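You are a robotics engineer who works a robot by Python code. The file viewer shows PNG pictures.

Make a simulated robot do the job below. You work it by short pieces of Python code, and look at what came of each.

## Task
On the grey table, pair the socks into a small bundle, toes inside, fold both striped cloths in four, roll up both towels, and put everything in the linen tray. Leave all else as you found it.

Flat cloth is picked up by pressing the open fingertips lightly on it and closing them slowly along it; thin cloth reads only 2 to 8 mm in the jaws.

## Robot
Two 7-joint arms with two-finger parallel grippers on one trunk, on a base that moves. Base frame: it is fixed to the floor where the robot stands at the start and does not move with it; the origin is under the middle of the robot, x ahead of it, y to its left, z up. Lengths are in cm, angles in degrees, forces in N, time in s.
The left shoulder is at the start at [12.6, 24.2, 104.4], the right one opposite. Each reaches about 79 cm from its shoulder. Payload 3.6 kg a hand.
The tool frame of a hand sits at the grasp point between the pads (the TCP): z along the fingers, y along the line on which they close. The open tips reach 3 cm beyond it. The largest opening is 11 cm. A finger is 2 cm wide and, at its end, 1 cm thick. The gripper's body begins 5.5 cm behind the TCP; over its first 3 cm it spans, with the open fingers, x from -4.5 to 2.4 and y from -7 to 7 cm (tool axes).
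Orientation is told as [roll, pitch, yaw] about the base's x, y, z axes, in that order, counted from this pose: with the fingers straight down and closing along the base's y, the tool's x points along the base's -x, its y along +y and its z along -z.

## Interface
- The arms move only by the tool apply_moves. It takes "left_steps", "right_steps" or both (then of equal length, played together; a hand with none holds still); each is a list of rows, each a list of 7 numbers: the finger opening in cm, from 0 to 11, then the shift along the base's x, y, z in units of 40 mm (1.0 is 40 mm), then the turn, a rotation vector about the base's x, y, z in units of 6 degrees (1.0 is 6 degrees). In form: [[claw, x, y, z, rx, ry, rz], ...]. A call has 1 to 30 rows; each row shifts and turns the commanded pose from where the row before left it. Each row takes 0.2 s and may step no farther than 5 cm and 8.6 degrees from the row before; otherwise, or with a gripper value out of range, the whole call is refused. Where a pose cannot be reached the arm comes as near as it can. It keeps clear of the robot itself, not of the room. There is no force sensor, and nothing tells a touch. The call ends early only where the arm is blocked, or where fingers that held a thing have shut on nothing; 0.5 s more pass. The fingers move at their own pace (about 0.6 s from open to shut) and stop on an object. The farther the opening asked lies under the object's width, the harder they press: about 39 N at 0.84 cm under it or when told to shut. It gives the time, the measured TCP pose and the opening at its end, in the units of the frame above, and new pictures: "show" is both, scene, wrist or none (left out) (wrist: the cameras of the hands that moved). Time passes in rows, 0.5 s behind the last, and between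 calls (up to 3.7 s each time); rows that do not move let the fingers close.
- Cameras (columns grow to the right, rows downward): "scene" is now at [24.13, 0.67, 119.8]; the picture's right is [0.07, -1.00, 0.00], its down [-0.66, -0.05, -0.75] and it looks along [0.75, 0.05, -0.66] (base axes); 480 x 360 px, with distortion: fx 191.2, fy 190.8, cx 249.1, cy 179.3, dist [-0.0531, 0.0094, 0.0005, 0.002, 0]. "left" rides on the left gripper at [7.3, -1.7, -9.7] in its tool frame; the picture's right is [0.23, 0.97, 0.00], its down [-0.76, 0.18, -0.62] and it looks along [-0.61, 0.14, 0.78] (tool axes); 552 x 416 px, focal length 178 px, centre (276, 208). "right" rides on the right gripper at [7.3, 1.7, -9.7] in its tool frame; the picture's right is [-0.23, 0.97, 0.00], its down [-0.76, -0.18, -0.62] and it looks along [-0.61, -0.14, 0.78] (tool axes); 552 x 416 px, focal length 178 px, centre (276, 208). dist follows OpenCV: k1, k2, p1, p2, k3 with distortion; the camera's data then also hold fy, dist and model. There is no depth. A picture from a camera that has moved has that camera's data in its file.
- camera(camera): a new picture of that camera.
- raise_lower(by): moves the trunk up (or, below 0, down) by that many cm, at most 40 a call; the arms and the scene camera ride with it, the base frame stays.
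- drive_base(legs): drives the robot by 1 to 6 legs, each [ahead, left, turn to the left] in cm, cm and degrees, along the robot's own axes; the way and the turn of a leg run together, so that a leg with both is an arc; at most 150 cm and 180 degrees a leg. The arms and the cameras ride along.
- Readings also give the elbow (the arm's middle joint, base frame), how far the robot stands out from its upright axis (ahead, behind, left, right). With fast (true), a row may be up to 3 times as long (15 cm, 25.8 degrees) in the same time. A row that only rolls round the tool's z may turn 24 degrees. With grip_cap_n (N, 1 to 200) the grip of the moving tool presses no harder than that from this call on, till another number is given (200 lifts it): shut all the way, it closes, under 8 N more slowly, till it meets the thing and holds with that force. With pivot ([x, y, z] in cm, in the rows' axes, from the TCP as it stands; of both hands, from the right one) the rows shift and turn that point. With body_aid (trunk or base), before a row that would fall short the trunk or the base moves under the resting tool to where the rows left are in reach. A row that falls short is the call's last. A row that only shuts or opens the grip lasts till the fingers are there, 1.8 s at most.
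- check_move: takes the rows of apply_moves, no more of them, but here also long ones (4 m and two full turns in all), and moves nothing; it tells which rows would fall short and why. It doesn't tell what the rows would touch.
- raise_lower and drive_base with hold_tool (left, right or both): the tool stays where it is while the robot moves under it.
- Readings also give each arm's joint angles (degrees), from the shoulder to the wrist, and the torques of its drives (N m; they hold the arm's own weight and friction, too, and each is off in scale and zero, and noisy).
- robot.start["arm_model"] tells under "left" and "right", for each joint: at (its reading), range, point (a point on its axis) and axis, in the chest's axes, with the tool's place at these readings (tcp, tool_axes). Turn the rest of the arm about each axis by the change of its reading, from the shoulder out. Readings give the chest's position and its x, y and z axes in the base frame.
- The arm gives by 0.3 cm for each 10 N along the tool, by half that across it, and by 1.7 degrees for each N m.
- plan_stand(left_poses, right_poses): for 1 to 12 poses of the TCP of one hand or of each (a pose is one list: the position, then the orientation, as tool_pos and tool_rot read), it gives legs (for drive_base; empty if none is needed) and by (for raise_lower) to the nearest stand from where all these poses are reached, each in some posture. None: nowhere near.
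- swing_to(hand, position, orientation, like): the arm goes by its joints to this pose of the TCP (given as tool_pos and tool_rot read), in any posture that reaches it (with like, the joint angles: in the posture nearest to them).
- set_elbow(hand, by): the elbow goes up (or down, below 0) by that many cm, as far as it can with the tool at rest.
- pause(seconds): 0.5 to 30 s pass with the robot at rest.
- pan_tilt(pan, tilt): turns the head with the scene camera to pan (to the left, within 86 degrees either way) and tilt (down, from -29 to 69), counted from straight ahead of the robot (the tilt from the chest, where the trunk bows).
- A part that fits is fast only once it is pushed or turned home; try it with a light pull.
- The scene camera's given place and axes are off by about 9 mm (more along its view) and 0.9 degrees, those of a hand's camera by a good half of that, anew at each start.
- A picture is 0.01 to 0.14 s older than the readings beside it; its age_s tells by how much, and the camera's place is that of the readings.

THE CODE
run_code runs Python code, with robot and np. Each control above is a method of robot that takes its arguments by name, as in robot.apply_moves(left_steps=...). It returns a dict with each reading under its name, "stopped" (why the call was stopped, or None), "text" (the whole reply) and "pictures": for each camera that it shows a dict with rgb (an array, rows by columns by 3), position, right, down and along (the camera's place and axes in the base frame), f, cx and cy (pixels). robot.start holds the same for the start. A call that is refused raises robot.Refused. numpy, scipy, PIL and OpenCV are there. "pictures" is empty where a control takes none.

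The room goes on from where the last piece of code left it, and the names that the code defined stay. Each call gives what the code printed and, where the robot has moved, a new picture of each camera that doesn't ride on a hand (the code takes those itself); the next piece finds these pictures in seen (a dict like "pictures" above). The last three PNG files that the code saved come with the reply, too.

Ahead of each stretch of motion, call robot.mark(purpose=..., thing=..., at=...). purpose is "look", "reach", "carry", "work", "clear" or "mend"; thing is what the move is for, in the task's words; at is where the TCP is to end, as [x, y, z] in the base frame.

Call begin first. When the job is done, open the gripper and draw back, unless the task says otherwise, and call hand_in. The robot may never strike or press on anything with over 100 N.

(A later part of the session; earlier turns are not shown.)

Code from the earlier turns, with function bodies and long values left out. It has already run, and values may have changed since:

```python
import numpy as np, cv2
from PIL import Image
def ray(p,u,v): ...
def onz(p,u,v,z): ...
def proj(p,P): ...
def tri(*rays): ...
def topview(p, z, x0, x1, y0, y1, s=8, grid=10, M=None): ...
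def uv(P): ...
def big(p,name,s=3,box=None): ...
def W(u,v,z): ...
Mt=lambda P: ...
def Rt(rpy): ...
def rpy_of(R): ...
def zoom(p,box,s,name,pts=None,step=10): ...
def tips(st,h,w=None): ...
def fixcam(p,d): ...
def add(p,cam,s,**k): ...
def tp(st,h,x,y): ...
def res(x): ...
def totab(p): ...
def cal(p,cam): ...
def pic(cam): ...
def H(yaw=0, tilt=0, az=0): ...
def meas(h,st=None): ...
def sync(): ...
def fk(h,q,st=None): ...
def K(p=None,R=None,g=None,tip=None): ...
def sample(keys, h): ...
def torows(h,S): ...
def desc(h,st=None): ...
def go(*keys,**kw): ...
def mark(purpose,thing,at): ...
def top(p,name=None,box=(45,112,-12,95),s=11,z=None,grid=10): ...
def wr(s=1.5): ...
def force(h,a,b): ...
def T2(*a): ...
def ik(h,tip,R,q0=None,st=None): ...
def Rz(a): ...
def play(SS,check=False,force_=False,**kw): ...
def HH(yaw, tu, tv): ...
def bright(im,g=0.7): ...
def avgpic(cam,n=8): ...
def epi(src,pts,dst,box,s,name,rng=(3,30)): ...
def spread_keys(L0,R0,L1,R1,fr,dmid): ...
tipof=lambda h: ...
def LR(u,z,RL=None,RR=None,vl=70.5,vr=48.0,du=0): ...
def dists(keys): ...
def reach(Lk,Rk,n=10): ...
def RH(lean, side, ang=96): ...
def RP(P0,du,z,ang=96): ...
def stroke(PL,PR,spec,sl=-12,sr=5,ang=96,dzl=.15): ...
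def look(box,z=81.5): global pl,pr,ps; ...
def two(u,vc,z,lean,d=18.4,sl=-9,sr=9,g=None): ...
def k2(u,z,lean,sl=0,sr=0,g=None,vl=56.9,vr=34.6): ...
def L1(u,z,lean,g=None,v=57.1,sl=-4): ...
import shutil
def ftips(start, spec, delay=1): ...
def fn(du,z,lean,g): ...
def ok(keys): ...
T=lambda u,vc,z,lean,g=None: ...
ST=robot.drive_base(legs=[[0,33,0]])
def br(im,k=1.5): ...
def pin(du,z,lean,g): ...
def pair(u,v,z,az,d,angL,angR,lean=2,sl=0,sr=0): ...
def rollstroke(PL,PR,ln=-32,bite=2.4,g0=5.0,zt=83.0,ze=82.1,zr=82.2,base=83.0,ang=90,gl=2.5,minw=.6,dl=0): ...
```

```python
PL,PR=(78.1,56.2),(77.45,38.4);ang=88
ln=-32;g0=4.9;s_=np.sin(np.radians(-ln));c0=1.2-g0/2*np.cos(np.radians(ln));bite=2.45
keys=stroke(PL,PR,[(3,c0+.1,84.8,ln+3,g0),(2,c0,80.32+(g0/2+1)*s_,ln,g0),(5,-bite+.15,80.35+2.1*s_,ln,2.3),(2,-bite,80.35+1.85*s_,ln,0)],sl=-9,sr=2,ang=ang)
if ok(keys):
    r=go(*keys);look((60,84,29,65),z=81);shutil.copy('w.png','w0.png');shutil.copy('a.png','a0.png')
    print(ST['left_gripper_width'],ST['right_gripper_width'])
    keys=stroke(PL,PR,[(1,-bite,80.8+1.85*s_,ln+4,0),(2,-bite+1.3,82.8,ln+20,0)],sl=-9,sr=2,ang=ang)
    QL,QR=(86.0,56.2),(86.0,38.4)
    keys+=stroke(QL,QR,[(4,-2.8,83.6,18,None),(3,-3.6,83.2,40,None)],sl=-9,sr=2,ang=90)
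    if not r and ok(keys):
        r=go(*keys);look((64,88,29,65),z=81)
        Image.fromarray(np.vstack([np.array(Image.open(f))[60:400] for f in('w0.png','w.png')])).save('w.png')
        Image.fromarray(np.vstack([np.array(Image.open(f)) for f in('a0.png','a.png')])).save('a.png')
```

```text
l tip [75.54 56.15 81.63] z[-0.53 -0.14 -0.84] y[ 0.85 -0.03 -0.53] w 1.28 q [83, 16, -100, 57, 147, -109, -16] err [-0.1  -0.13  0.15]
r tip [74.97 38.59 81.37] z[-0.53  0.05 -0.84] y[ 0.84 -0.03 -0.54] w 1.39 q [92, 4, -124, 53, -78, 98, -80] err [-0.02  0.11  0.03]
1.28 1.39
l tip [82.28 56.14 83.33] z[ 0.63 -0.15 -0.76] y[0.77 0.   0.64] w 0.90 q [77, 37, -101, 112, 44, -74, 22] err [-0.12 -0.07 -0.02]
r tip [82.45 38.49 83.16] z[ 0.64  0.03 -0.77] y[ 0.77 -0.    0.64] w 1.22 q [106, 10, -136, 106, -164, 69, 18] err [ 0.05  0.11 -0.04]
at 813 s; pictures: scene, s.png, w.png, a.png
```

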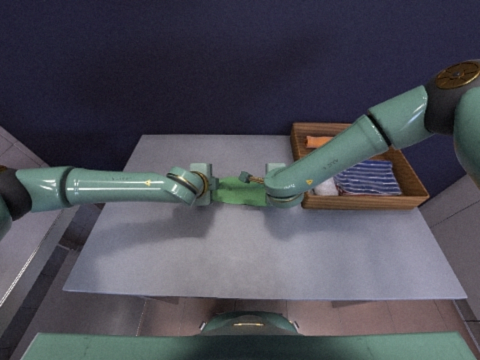

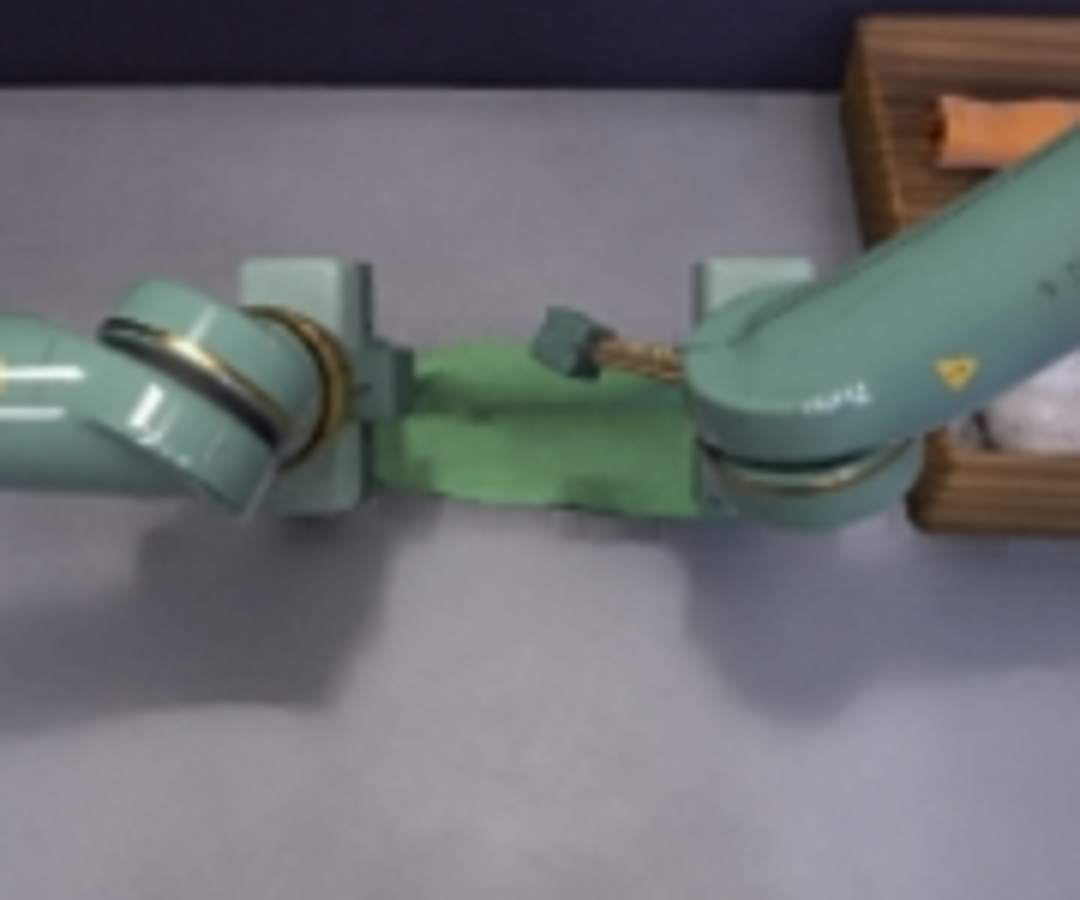

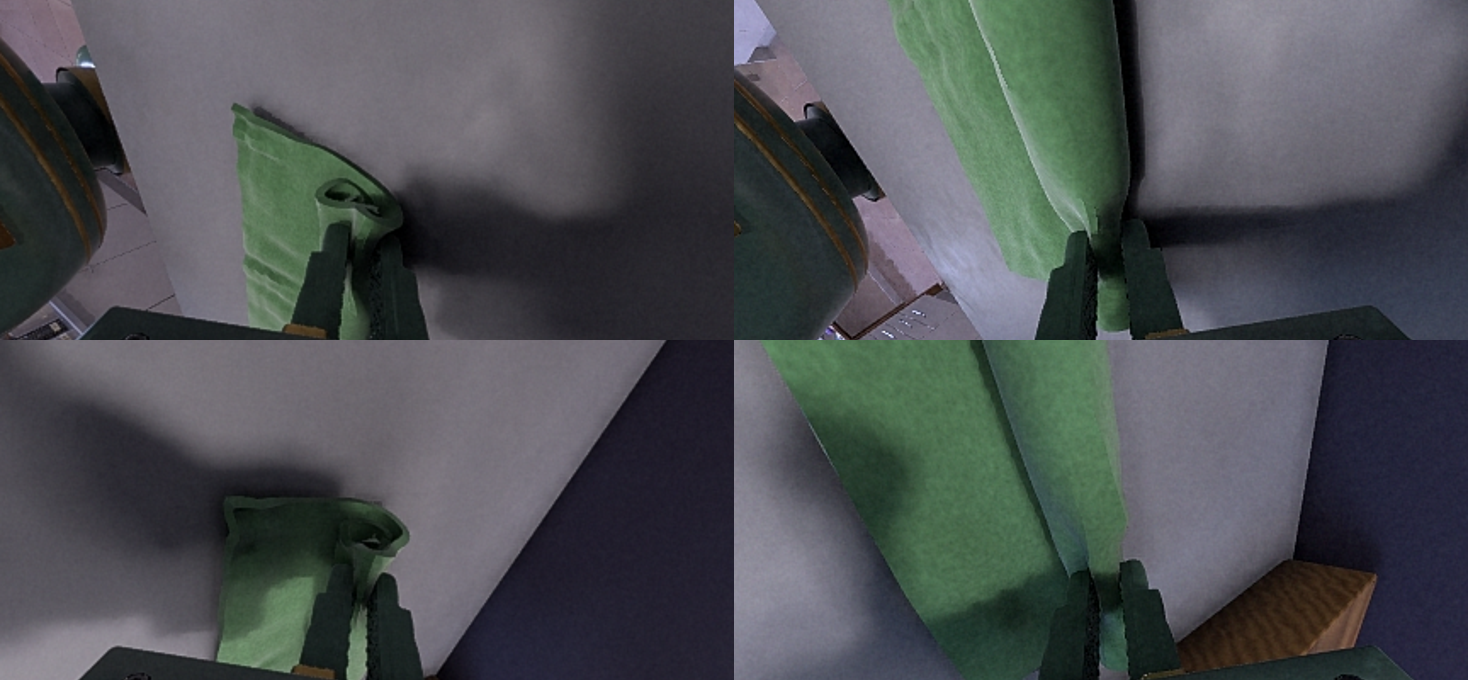

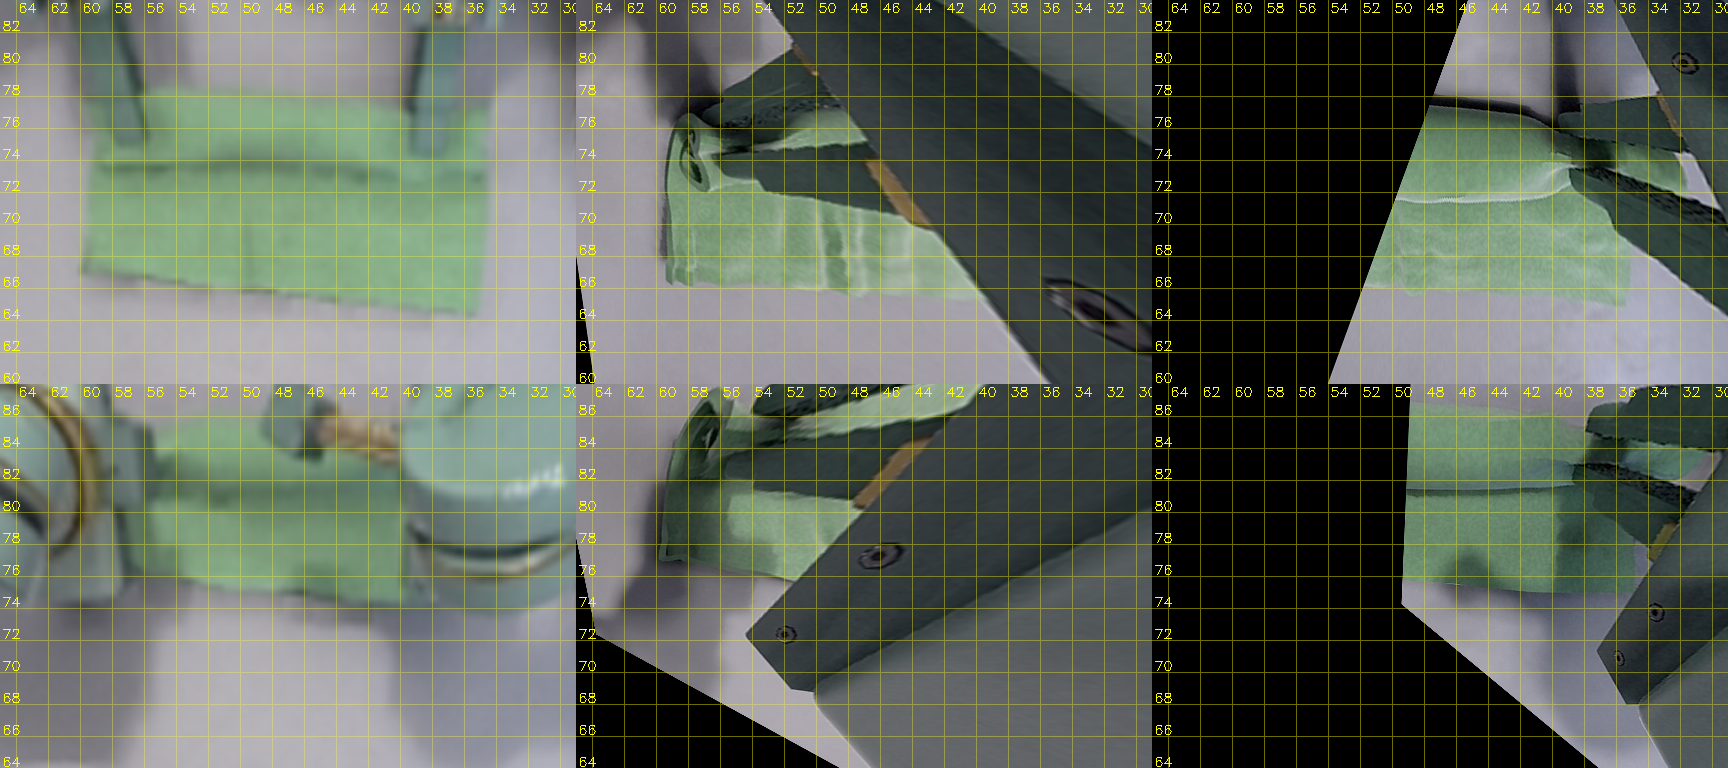

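```python
sp=[(2,-4.45,82.88,40,0)]+ftips(fn(-4.45,82.88,40,1.2),[(3,(-4.8,83.25),(-7.3,81.6)),(4,(-8.3,83.2),(-11.0,81.65))],delay=0)
keys=stroke(QL,QR,sp,sl=-9,sr=2,ang=90)
if ok(keys):
    r=go(*keys);look((64,88,29,65),z=81.3)
```

```text
l tip [76.28 56.15 82.51] z[ 0.49 -0.16 -0.86] y[0.87 0.   0.5 ] w 3.02 q [79, 39, -103, 119, 55, -78, 25] err [-0.07 -0.05 -0.06]
r tip [76.42 38.47 82.34] z[ 0.5   0.03 -0.87] y[0.87 0.   0.5 ] w 2.96 q [109, 10, -138, 113, -154, 66, 19] err [ 0.06  0.08 -0.09]
at 815 s; pictures: scene, s.png, w.png, a.png
```

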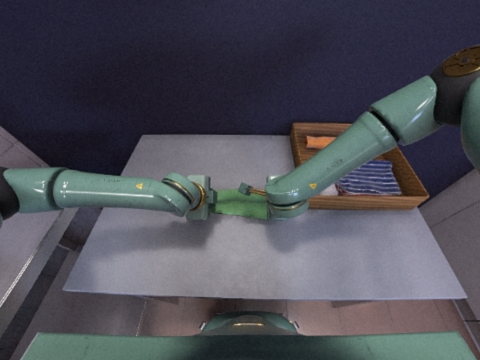

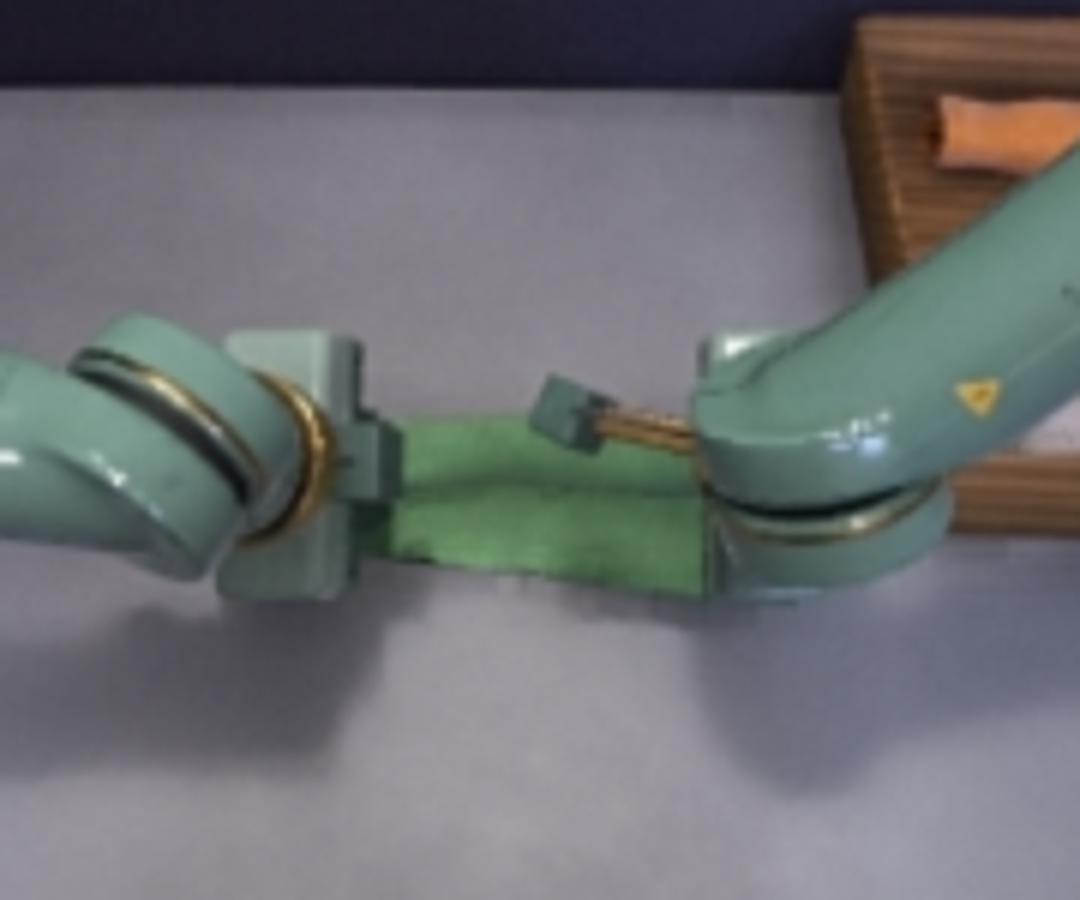

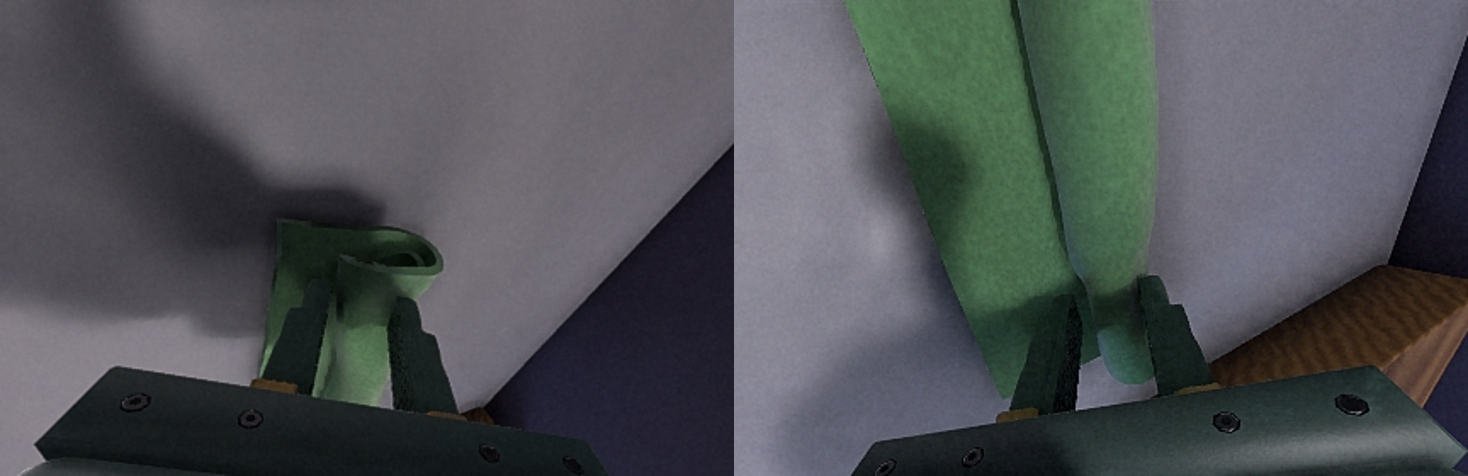

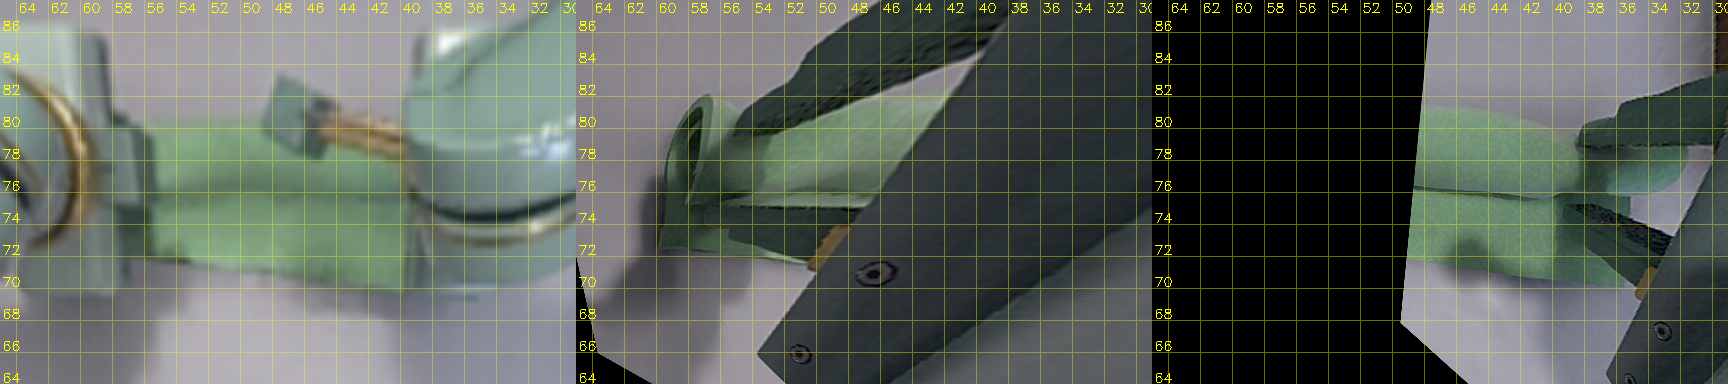

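```python
def SL(du,z,lean,g,P):return K(tip=(P[0]+du,P[1],z+.15),R=RH(lean,-9,90),g=g)
def SR(du,z,lean,g,P):return K(tip=(P[0]+du,P[1],z),R=RH(lean,2,90),g=g)
keys=[(3,SL(-9.2,82.45,32,0,QL),SR(-9.65,82.42,30,3.0,QR)),(2,SL(-9.2,82.45,32,0,QL),SR(-9.6,85.0,16,4.0,QR)),(5,SL(-9.2,82.45,32,0,QL),SR(-6.9,85.3,-22,5.0,QR))]
if ok(keys):
    r=go(*keys);look((64,88,29,65),z=81.8)
```

```text
l tip [76.7  56.13 82.54] z[ 0.52 -0.16 -0.84] y[0.85 0.01 0.53] w 0.81 q [78, 39, -103, 119, 52, -79, 26] err [-0.09 -0.07 -0.05]
r tip [79.19 38.48 85.25] z[-0.37  0.03 -0.93] y[ 0.93 -0.   -0.37] w 5.05 q [100, 5, -125, 58, -78, 92, -76] err [ 0.09  0.08 -0.05]
at 819 s; pictures: scene, s.png, w.png, a.png
```

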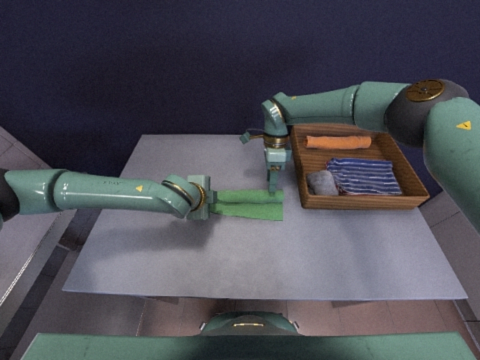

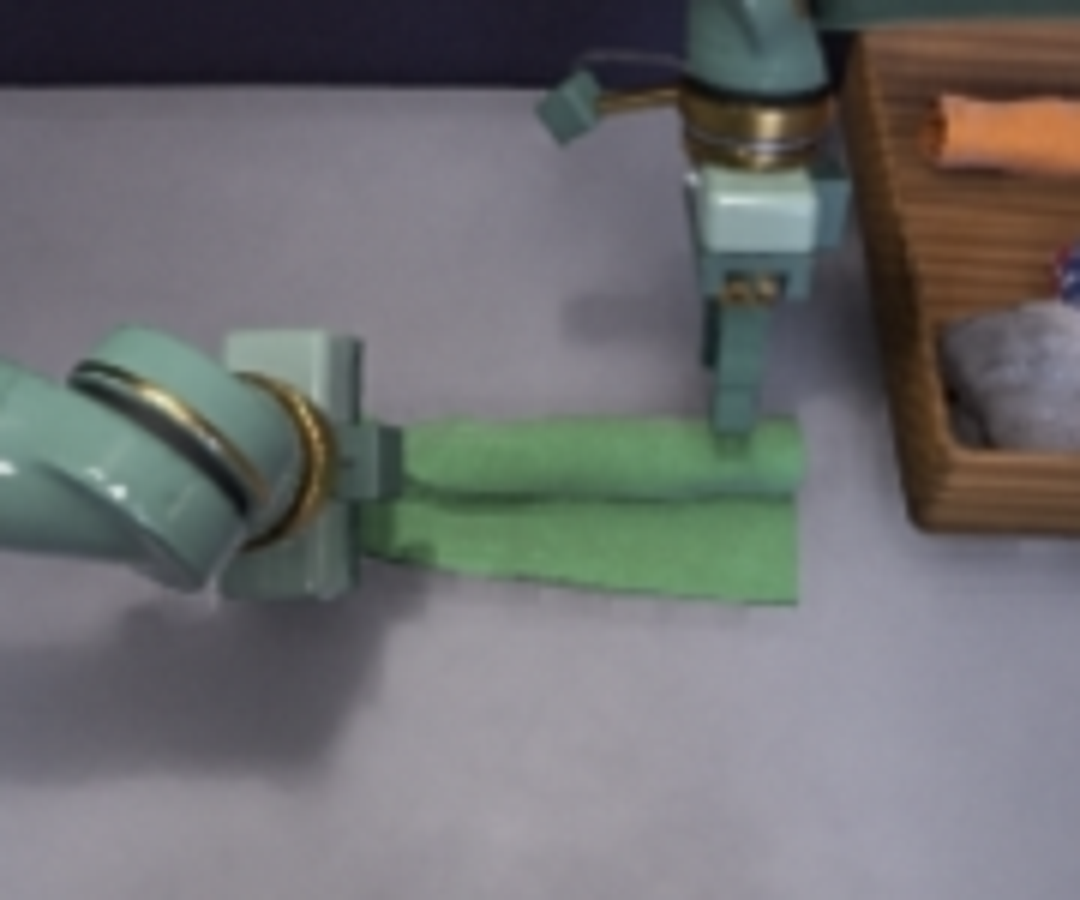

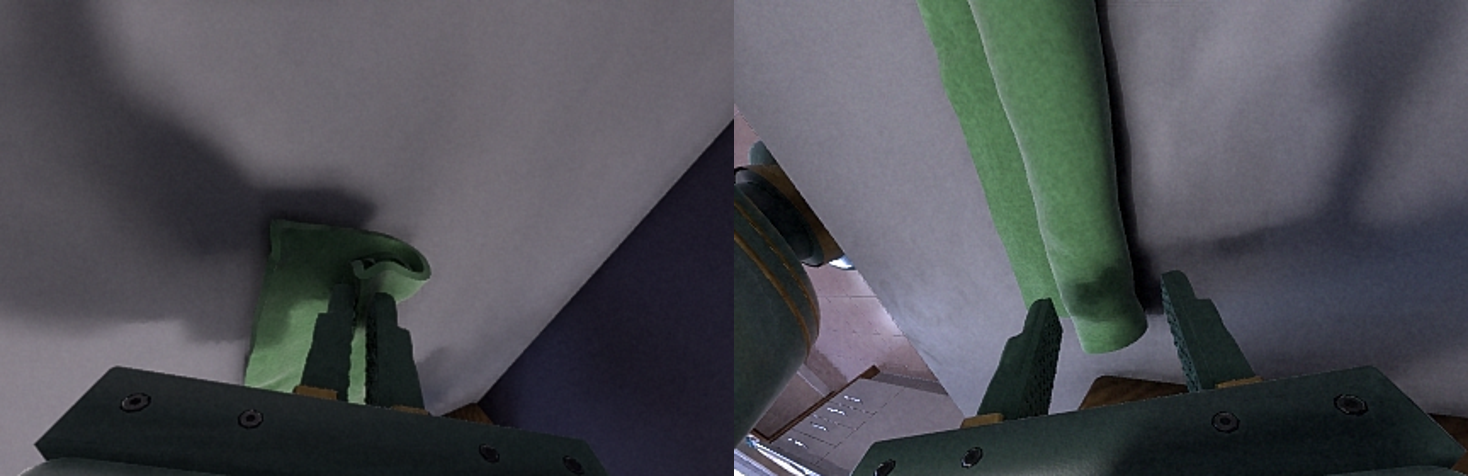

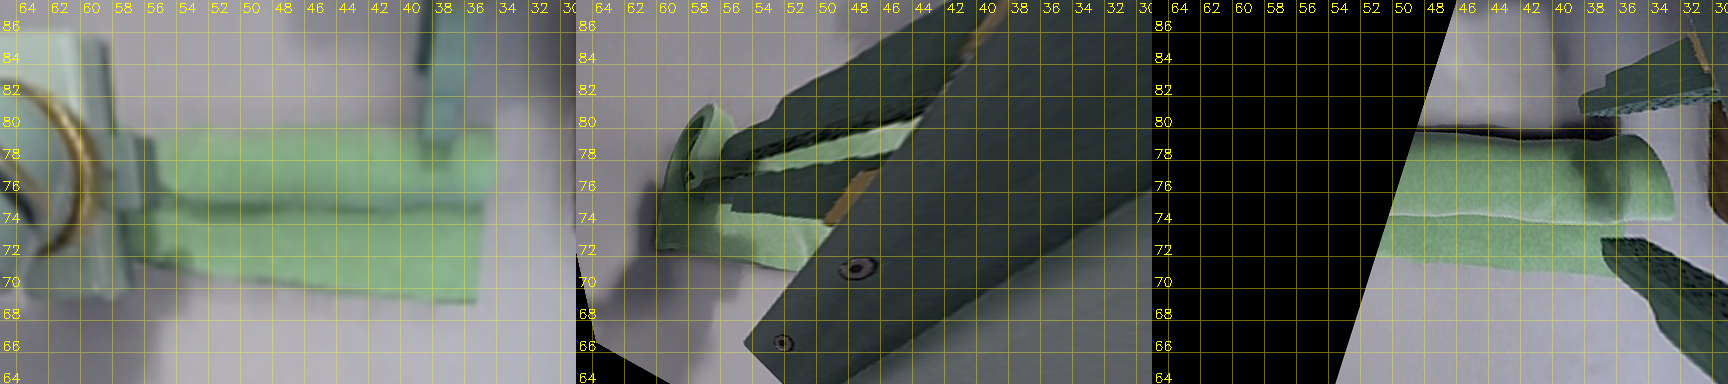

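```python
P=(79.35,38.9)
for ln in (-31,-28,-25):
    g0=5.0;s_=np.sin(np.radians(-ln));c0=1.2-g0/2*np.cos(np.radians(ln));bite=2.5
    keys=[(n,None,SR(du,z,l,g,P)) for n,du,z,l,g in [(1,c0+.2,84.4,ln+2,g0),(2,c0,80.32+(g0/2+1)*s_,ln,g0),(5,-bite+.15,80.35+2.1*s_,ln,2.3),(2,-bite,80.35+1.85*s_,ln,0),(1,-bite,80.8+1.85*s_,ln+5,0),(3,-1.9,82.8,0,0),(3,-2.3,83.0,24,0),(2,-3.0,82.7,37,0)]]
    if ok(keys): break
print(ln)
r=go(*keys);look((64,88,29,65),z=81.8)
```

```text
-31
Traceback (most recent call last):
  File "code264", line 7, in <module>
    r=go(*keys);look((64,88,29,65),z=81.8)
  File "code11", line 95, in go
    def go(*keys,**kw): return play({h:sample(keys,h) for h in('left','right')},**kw)
                               ~~~~^^^^^^^^^^^^^^^^^^^^^^^^^^^^^^^^^^^^^^^^^^^^^^^^^^
  File "code39", line 10, in play
    r_=_play(SS,**kw)
  File "code11", line 85, in play
    assert mx<=5*lim and mr<=(24 if kw.pop('roll',False) else 8.6*lim),(mx,mr)
           ^^^^^^^^^^^^^^^^^^^^^^^^^^^^^^^^^^^^^^^^^^^^^^^^^^^^^^^^^^^
AssertionError: (np.float64(1.3447341395193944), np.float64(8.66666666666667))
at 819 s; pictures: scene
```

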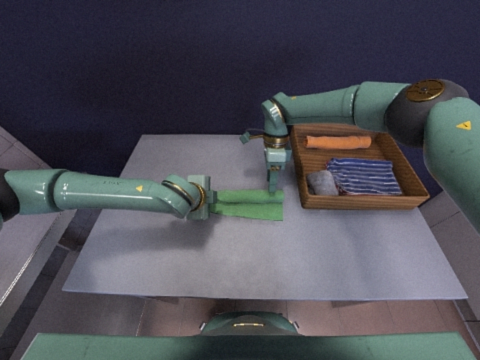

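```python
keys=[(n,None,SR(du,z,l,g,P)) for n,du,z,l,g in [(1,c0+.2,84.4,ln+2,g0),(2,c0,80.32+(g0/2+1)*s_,ln,g0),(5,-bite+.15,80.35+2.1*s_,ln,2.3),(2,-bite,80.35+1.85*s_,ln,0),(1,-bite,80.8+1.85*s_,ln+5,0),(3,-1.9,82.8,-2,0),(3,-2.3,83.0,22,0),(2,-3.0,82.7,37,0)]]
if ok(keys):
    r=go(*keys);look((64,88,29,65),z=81.8)
```

```text
r tip [76.41 39.03 82.7 ] z[ 0.6   0.04 -0.8 ] y[0.8 0.  0.6] w 1.39 q [110, 5, -141, 116, -164, 71, 29] err [0.06 0.12 0.01]
at 824 s; pictures: scene, s.png, w.png, a.png
```

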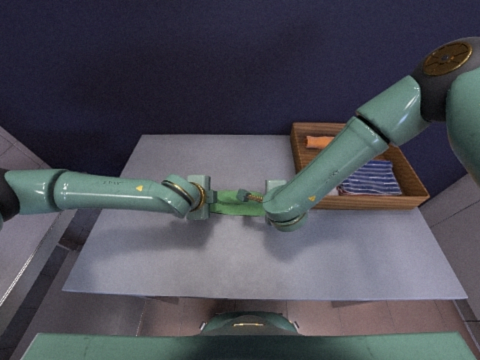

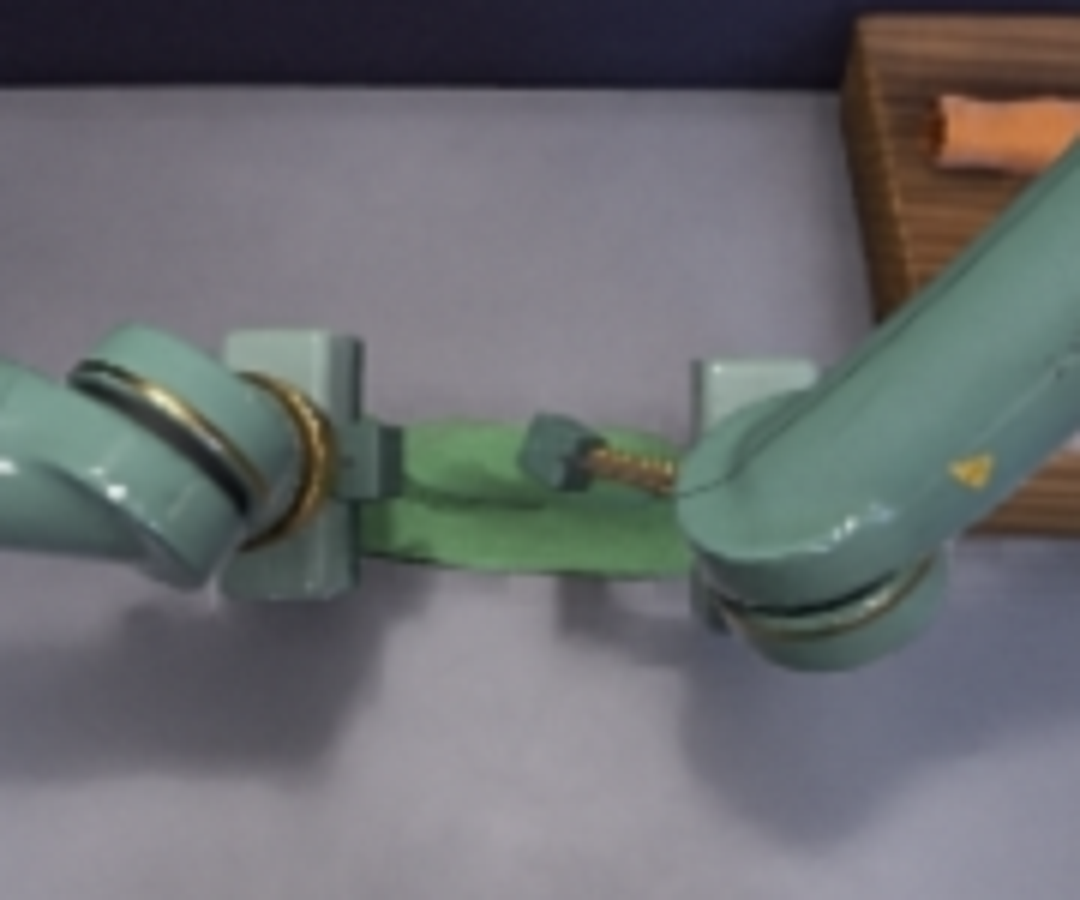

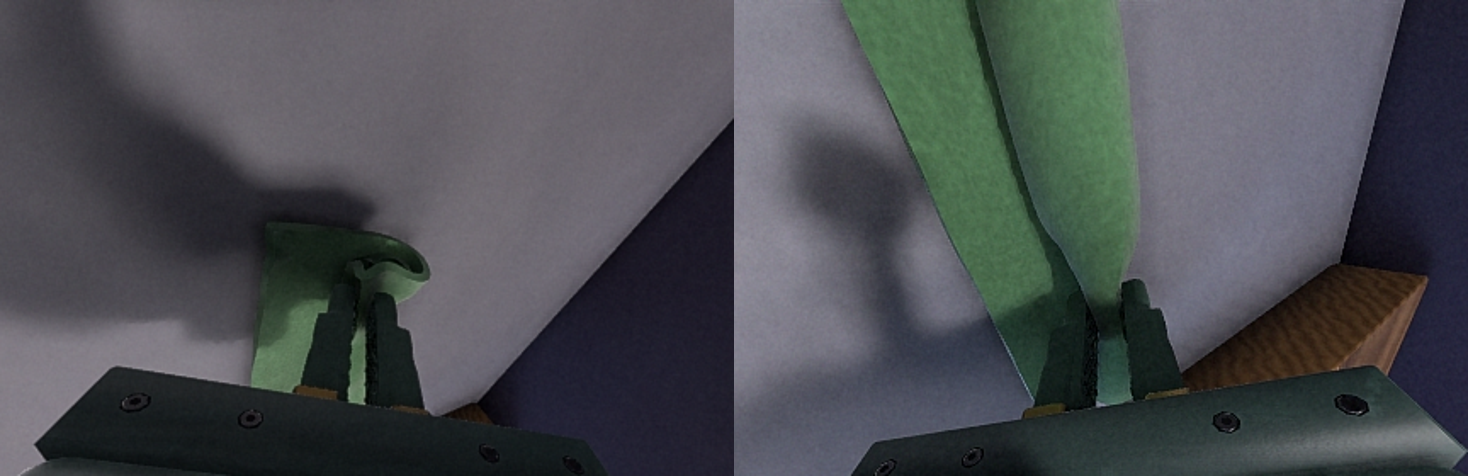

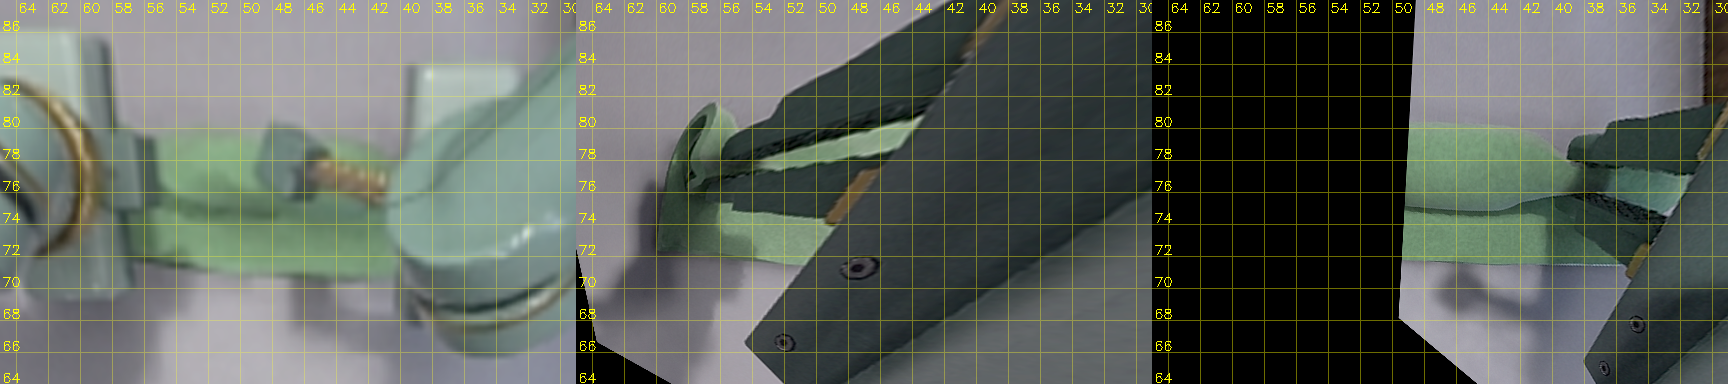

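```python
P0=(0,56.1)
keys=[(2,SL(76.2,82.4,31,2.8,P0),None),(2,SL(76.2,85.0,16,4.0,P0),None),(5,SL(79.2,85.4,-23,5.2,P0),None)]
if ok(keys):
    r=go(*keys);look((64,88,29,65),z=81.8)
```

```text
l tip [79.06 56.   85.47] z[-0.39 -0.16 -0.91] y[ 0.92 -0.   -0.4 ] w 5.31 q [88, 19, -98, 63, 142, -104, -15] err [-0.12 -0.09 -0.09]
at 826 s; pictures: scene, s.png, w.png, a.png
```

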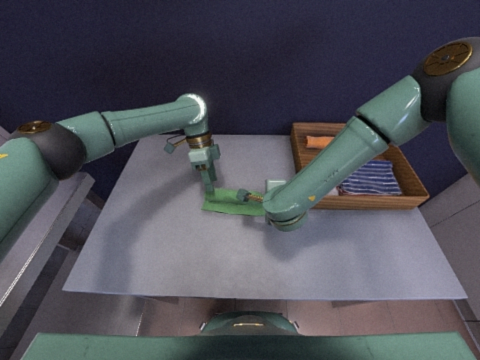

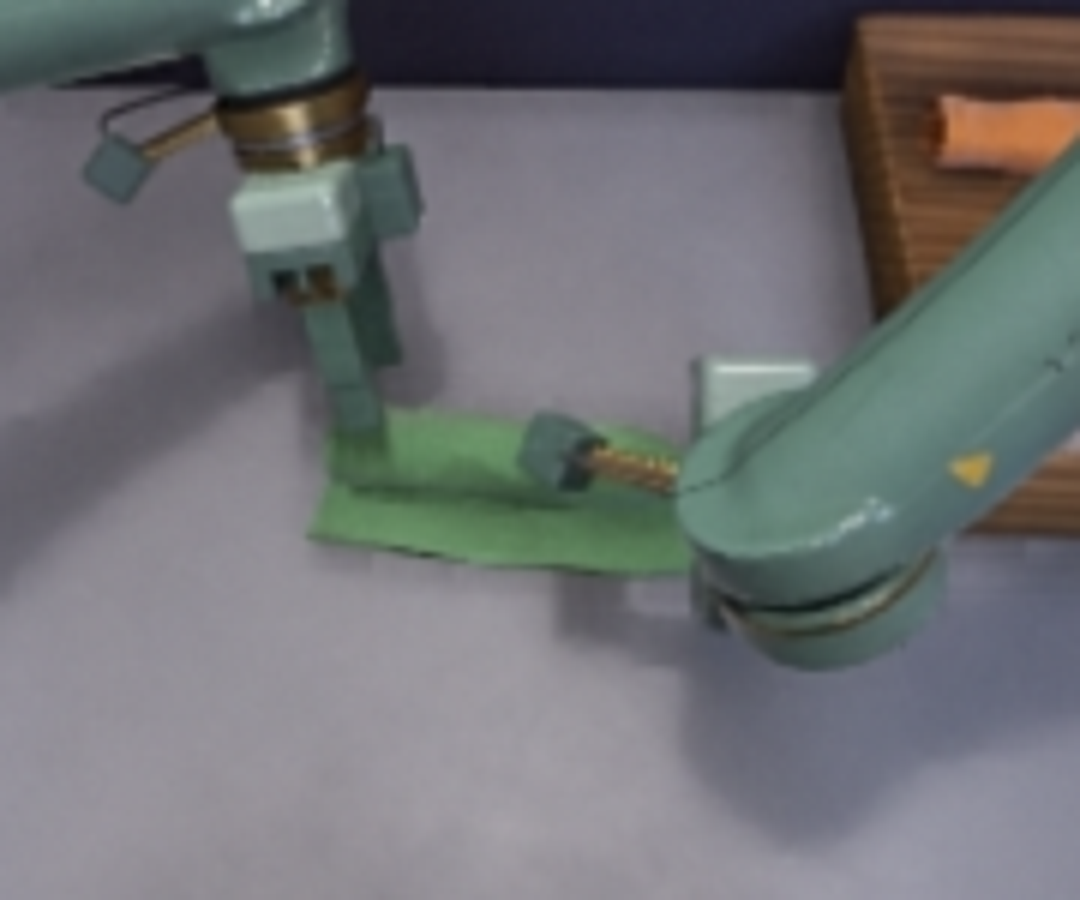

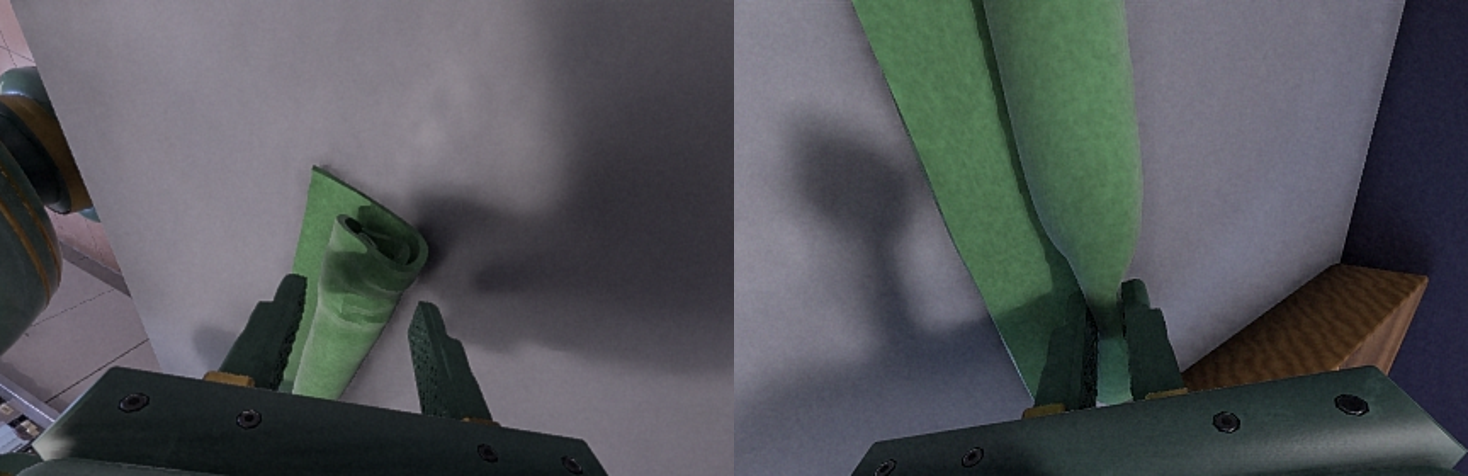

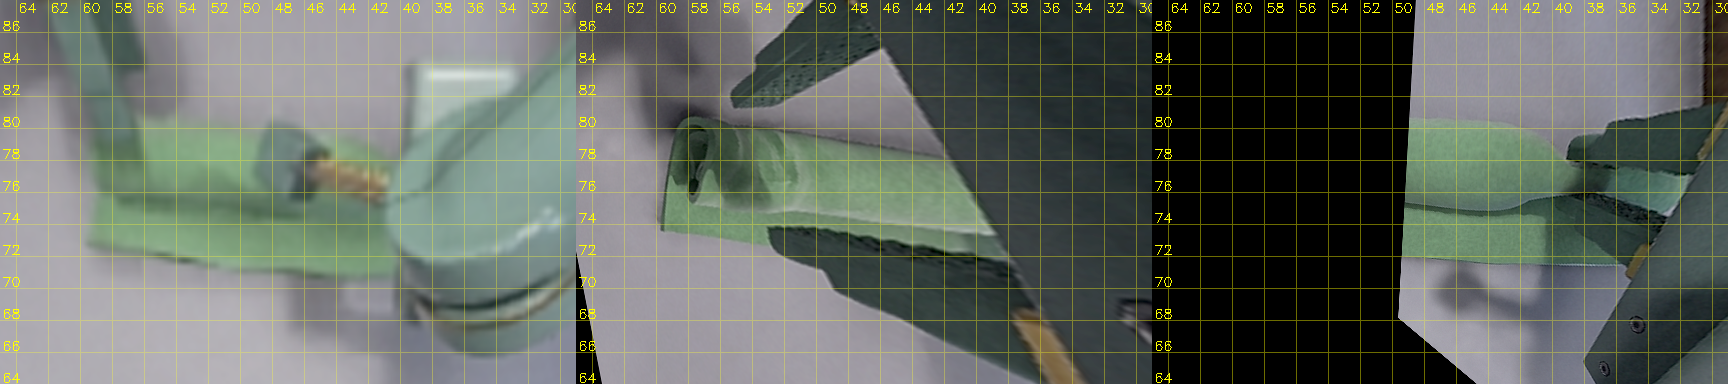

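```python
def grabspec(ln,g0,bite):
    s_=np.sin(np.radians(-ln));c0=1.25-g0/2*np.cos(np.radians(ln))
    return [(1,c0+.2,84.5,ln+2,g0),(2,c0,80.32+(g0/2+1)*s_,ln,g0),(5,-bite+.15,80.35+2.1*s_,ln,2.3),(2,-bite,80.4+1.85*s_,ln,0)]
PLg=(80.3,55.6)
for ln in (-31,-28,-25,-22):
    keys=[(n,SL(du,z,l,g,PLg),None) for n,du,z,l,g in grabspec(ln,5.3,2.75)]
    if ok(keys): break
print(ln);lnL=ln
r=go(*keys)
if not r and ST['left_gripper_width']>.9:
    P0=(0,38.9)
    keys=[(2,None,SR(75.9,82.6,34,3.0,P0)),(2,None,SR(75.8,85.2,18,4.2,P0)),(5,None,SR(78.2,85.4,-23,5.2,P0))]
    if ok(keys): r=go(*keys)
look((64,88,29,65),z=81.8)
```

```text
-31
l tip [77.46 55.52 81.55] z[-0.51 -0.16 -0.84] y[ 0.86 -0.   -0.52] w 1.83 q [81, 13, -94, 50, 145, -112, -16] err [-0.08 -0.08  0.04]
r tip [78.29 38.94 85.43] z[-0.4   0.04 -0.92] y[ 0.92  0.   -0.4 ] w 5.05 q [100, 5, -124, 59, -77, 92, -76] err [0.1  0.04 0.02]
at 832 s; pictures: scene, s.png, w.png, a.png
```

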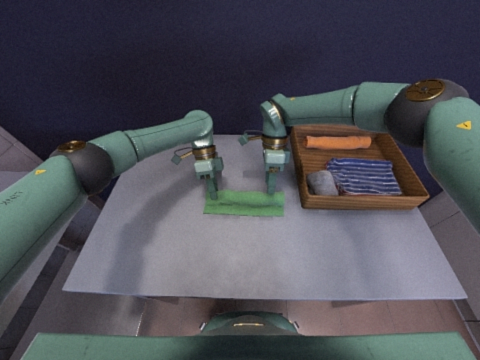

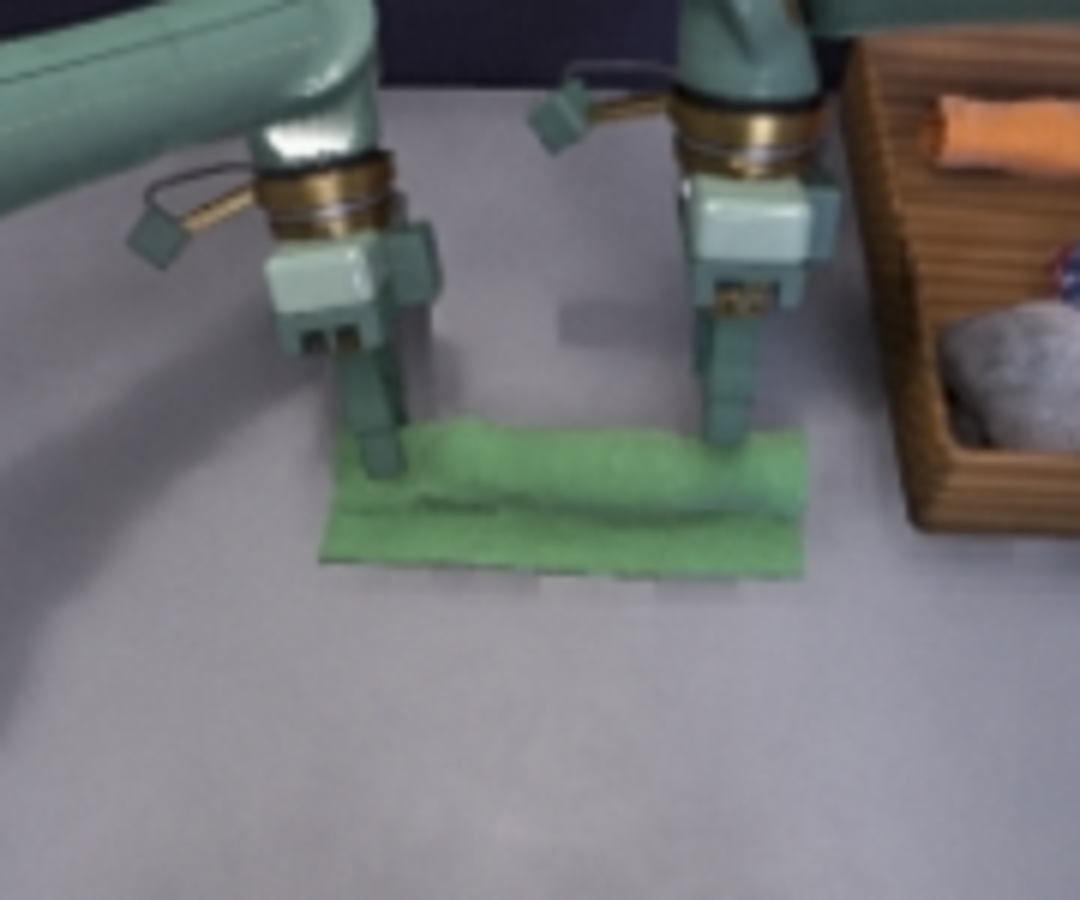

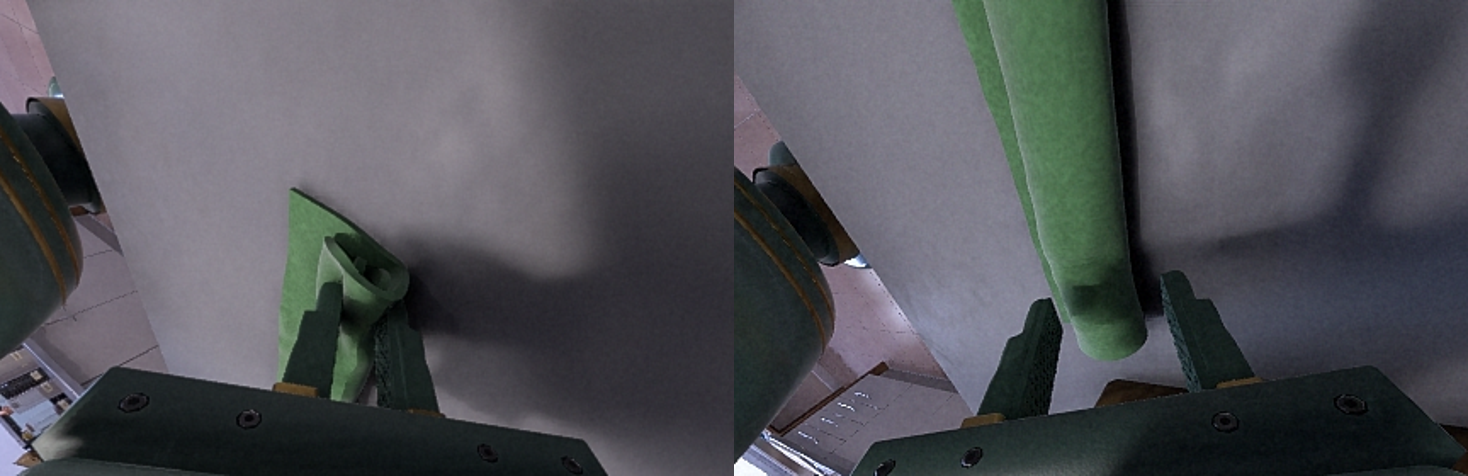

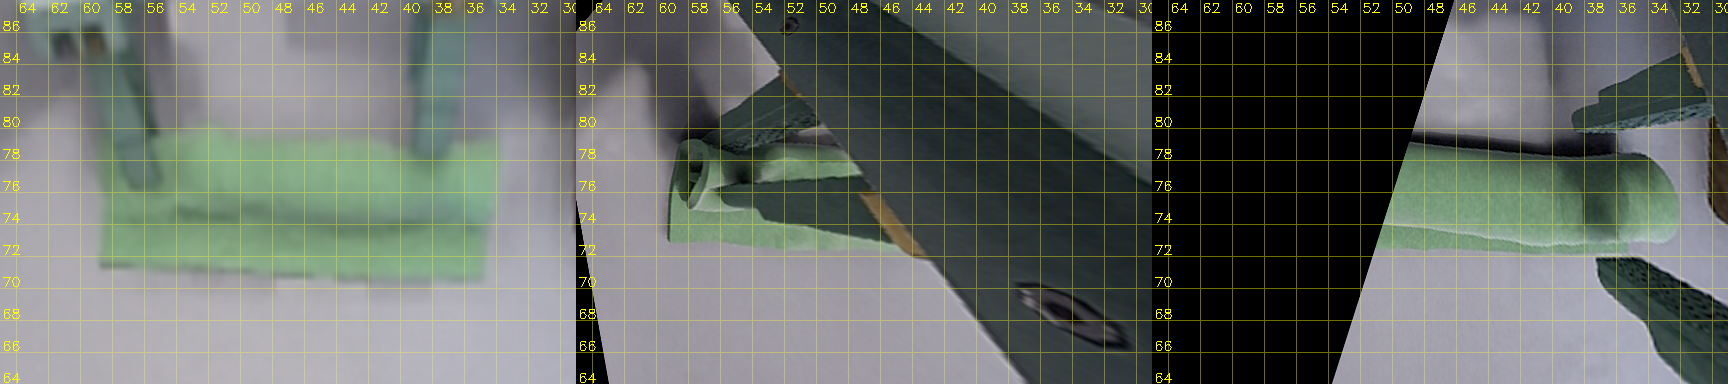

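```python
PRg=(78.35,38.2)
keys=[(n,None,SR(du,z,l,g,PRg)) for n,du,z,l,g in grabspec(-31,5.3,2.6)]
if ok(keys):
    r=go(*keys)
    if not r and ST['right_gripper_width']>.9:
        QL,QR=(0,55.65),(0,38.15)
        keys=[(1,SL(77.55,81.8,-26,0,QL),SR(75.9,81.8,-26,0,QR)),(3,SL(78.3,82.9,-2,0,QL),SR(77.4,82.9,-2,0,QR)),(3,SL(78.2,83.1,22,0,QL),SR(78.0,83.1,22,0,QR)),(2,SL(77.0,82.7,38,0,QL),SR(77.0,82.7,37.5,0,QR))]
        if ok(keys): r=go(*keys)
look((64,88,29,65),z=81.8)
```

```text
r tip [75.78 38.34 81.38] z[-0.52  0.03 -0.85] y[ 0.85  0.   -0.52] w 1.80 q [93, 3, -126, 51, -76, 98, -83] err [0.04 0.14 0.02]
l tip [76.83 55.64 82.77] z[ 0.61 -0.16 -0.78] y[ 0.79 -0.    0.62] w 1.51 q [72, 39, -100, 120, 43, -83, 28] err [-0.16 -0.01 -0.07]
r tip [77.02 38.31 82.68] z[ 0.6   0.04 -0.8 ] y[0.8  0.01 0.6 ] w 1.51 q [111, 4, -144, 115, -164, 68, 32] err [ 0.03  0.15 -0.01]
at 838 s; pictures: scene, s.png, w.png, a.png
```

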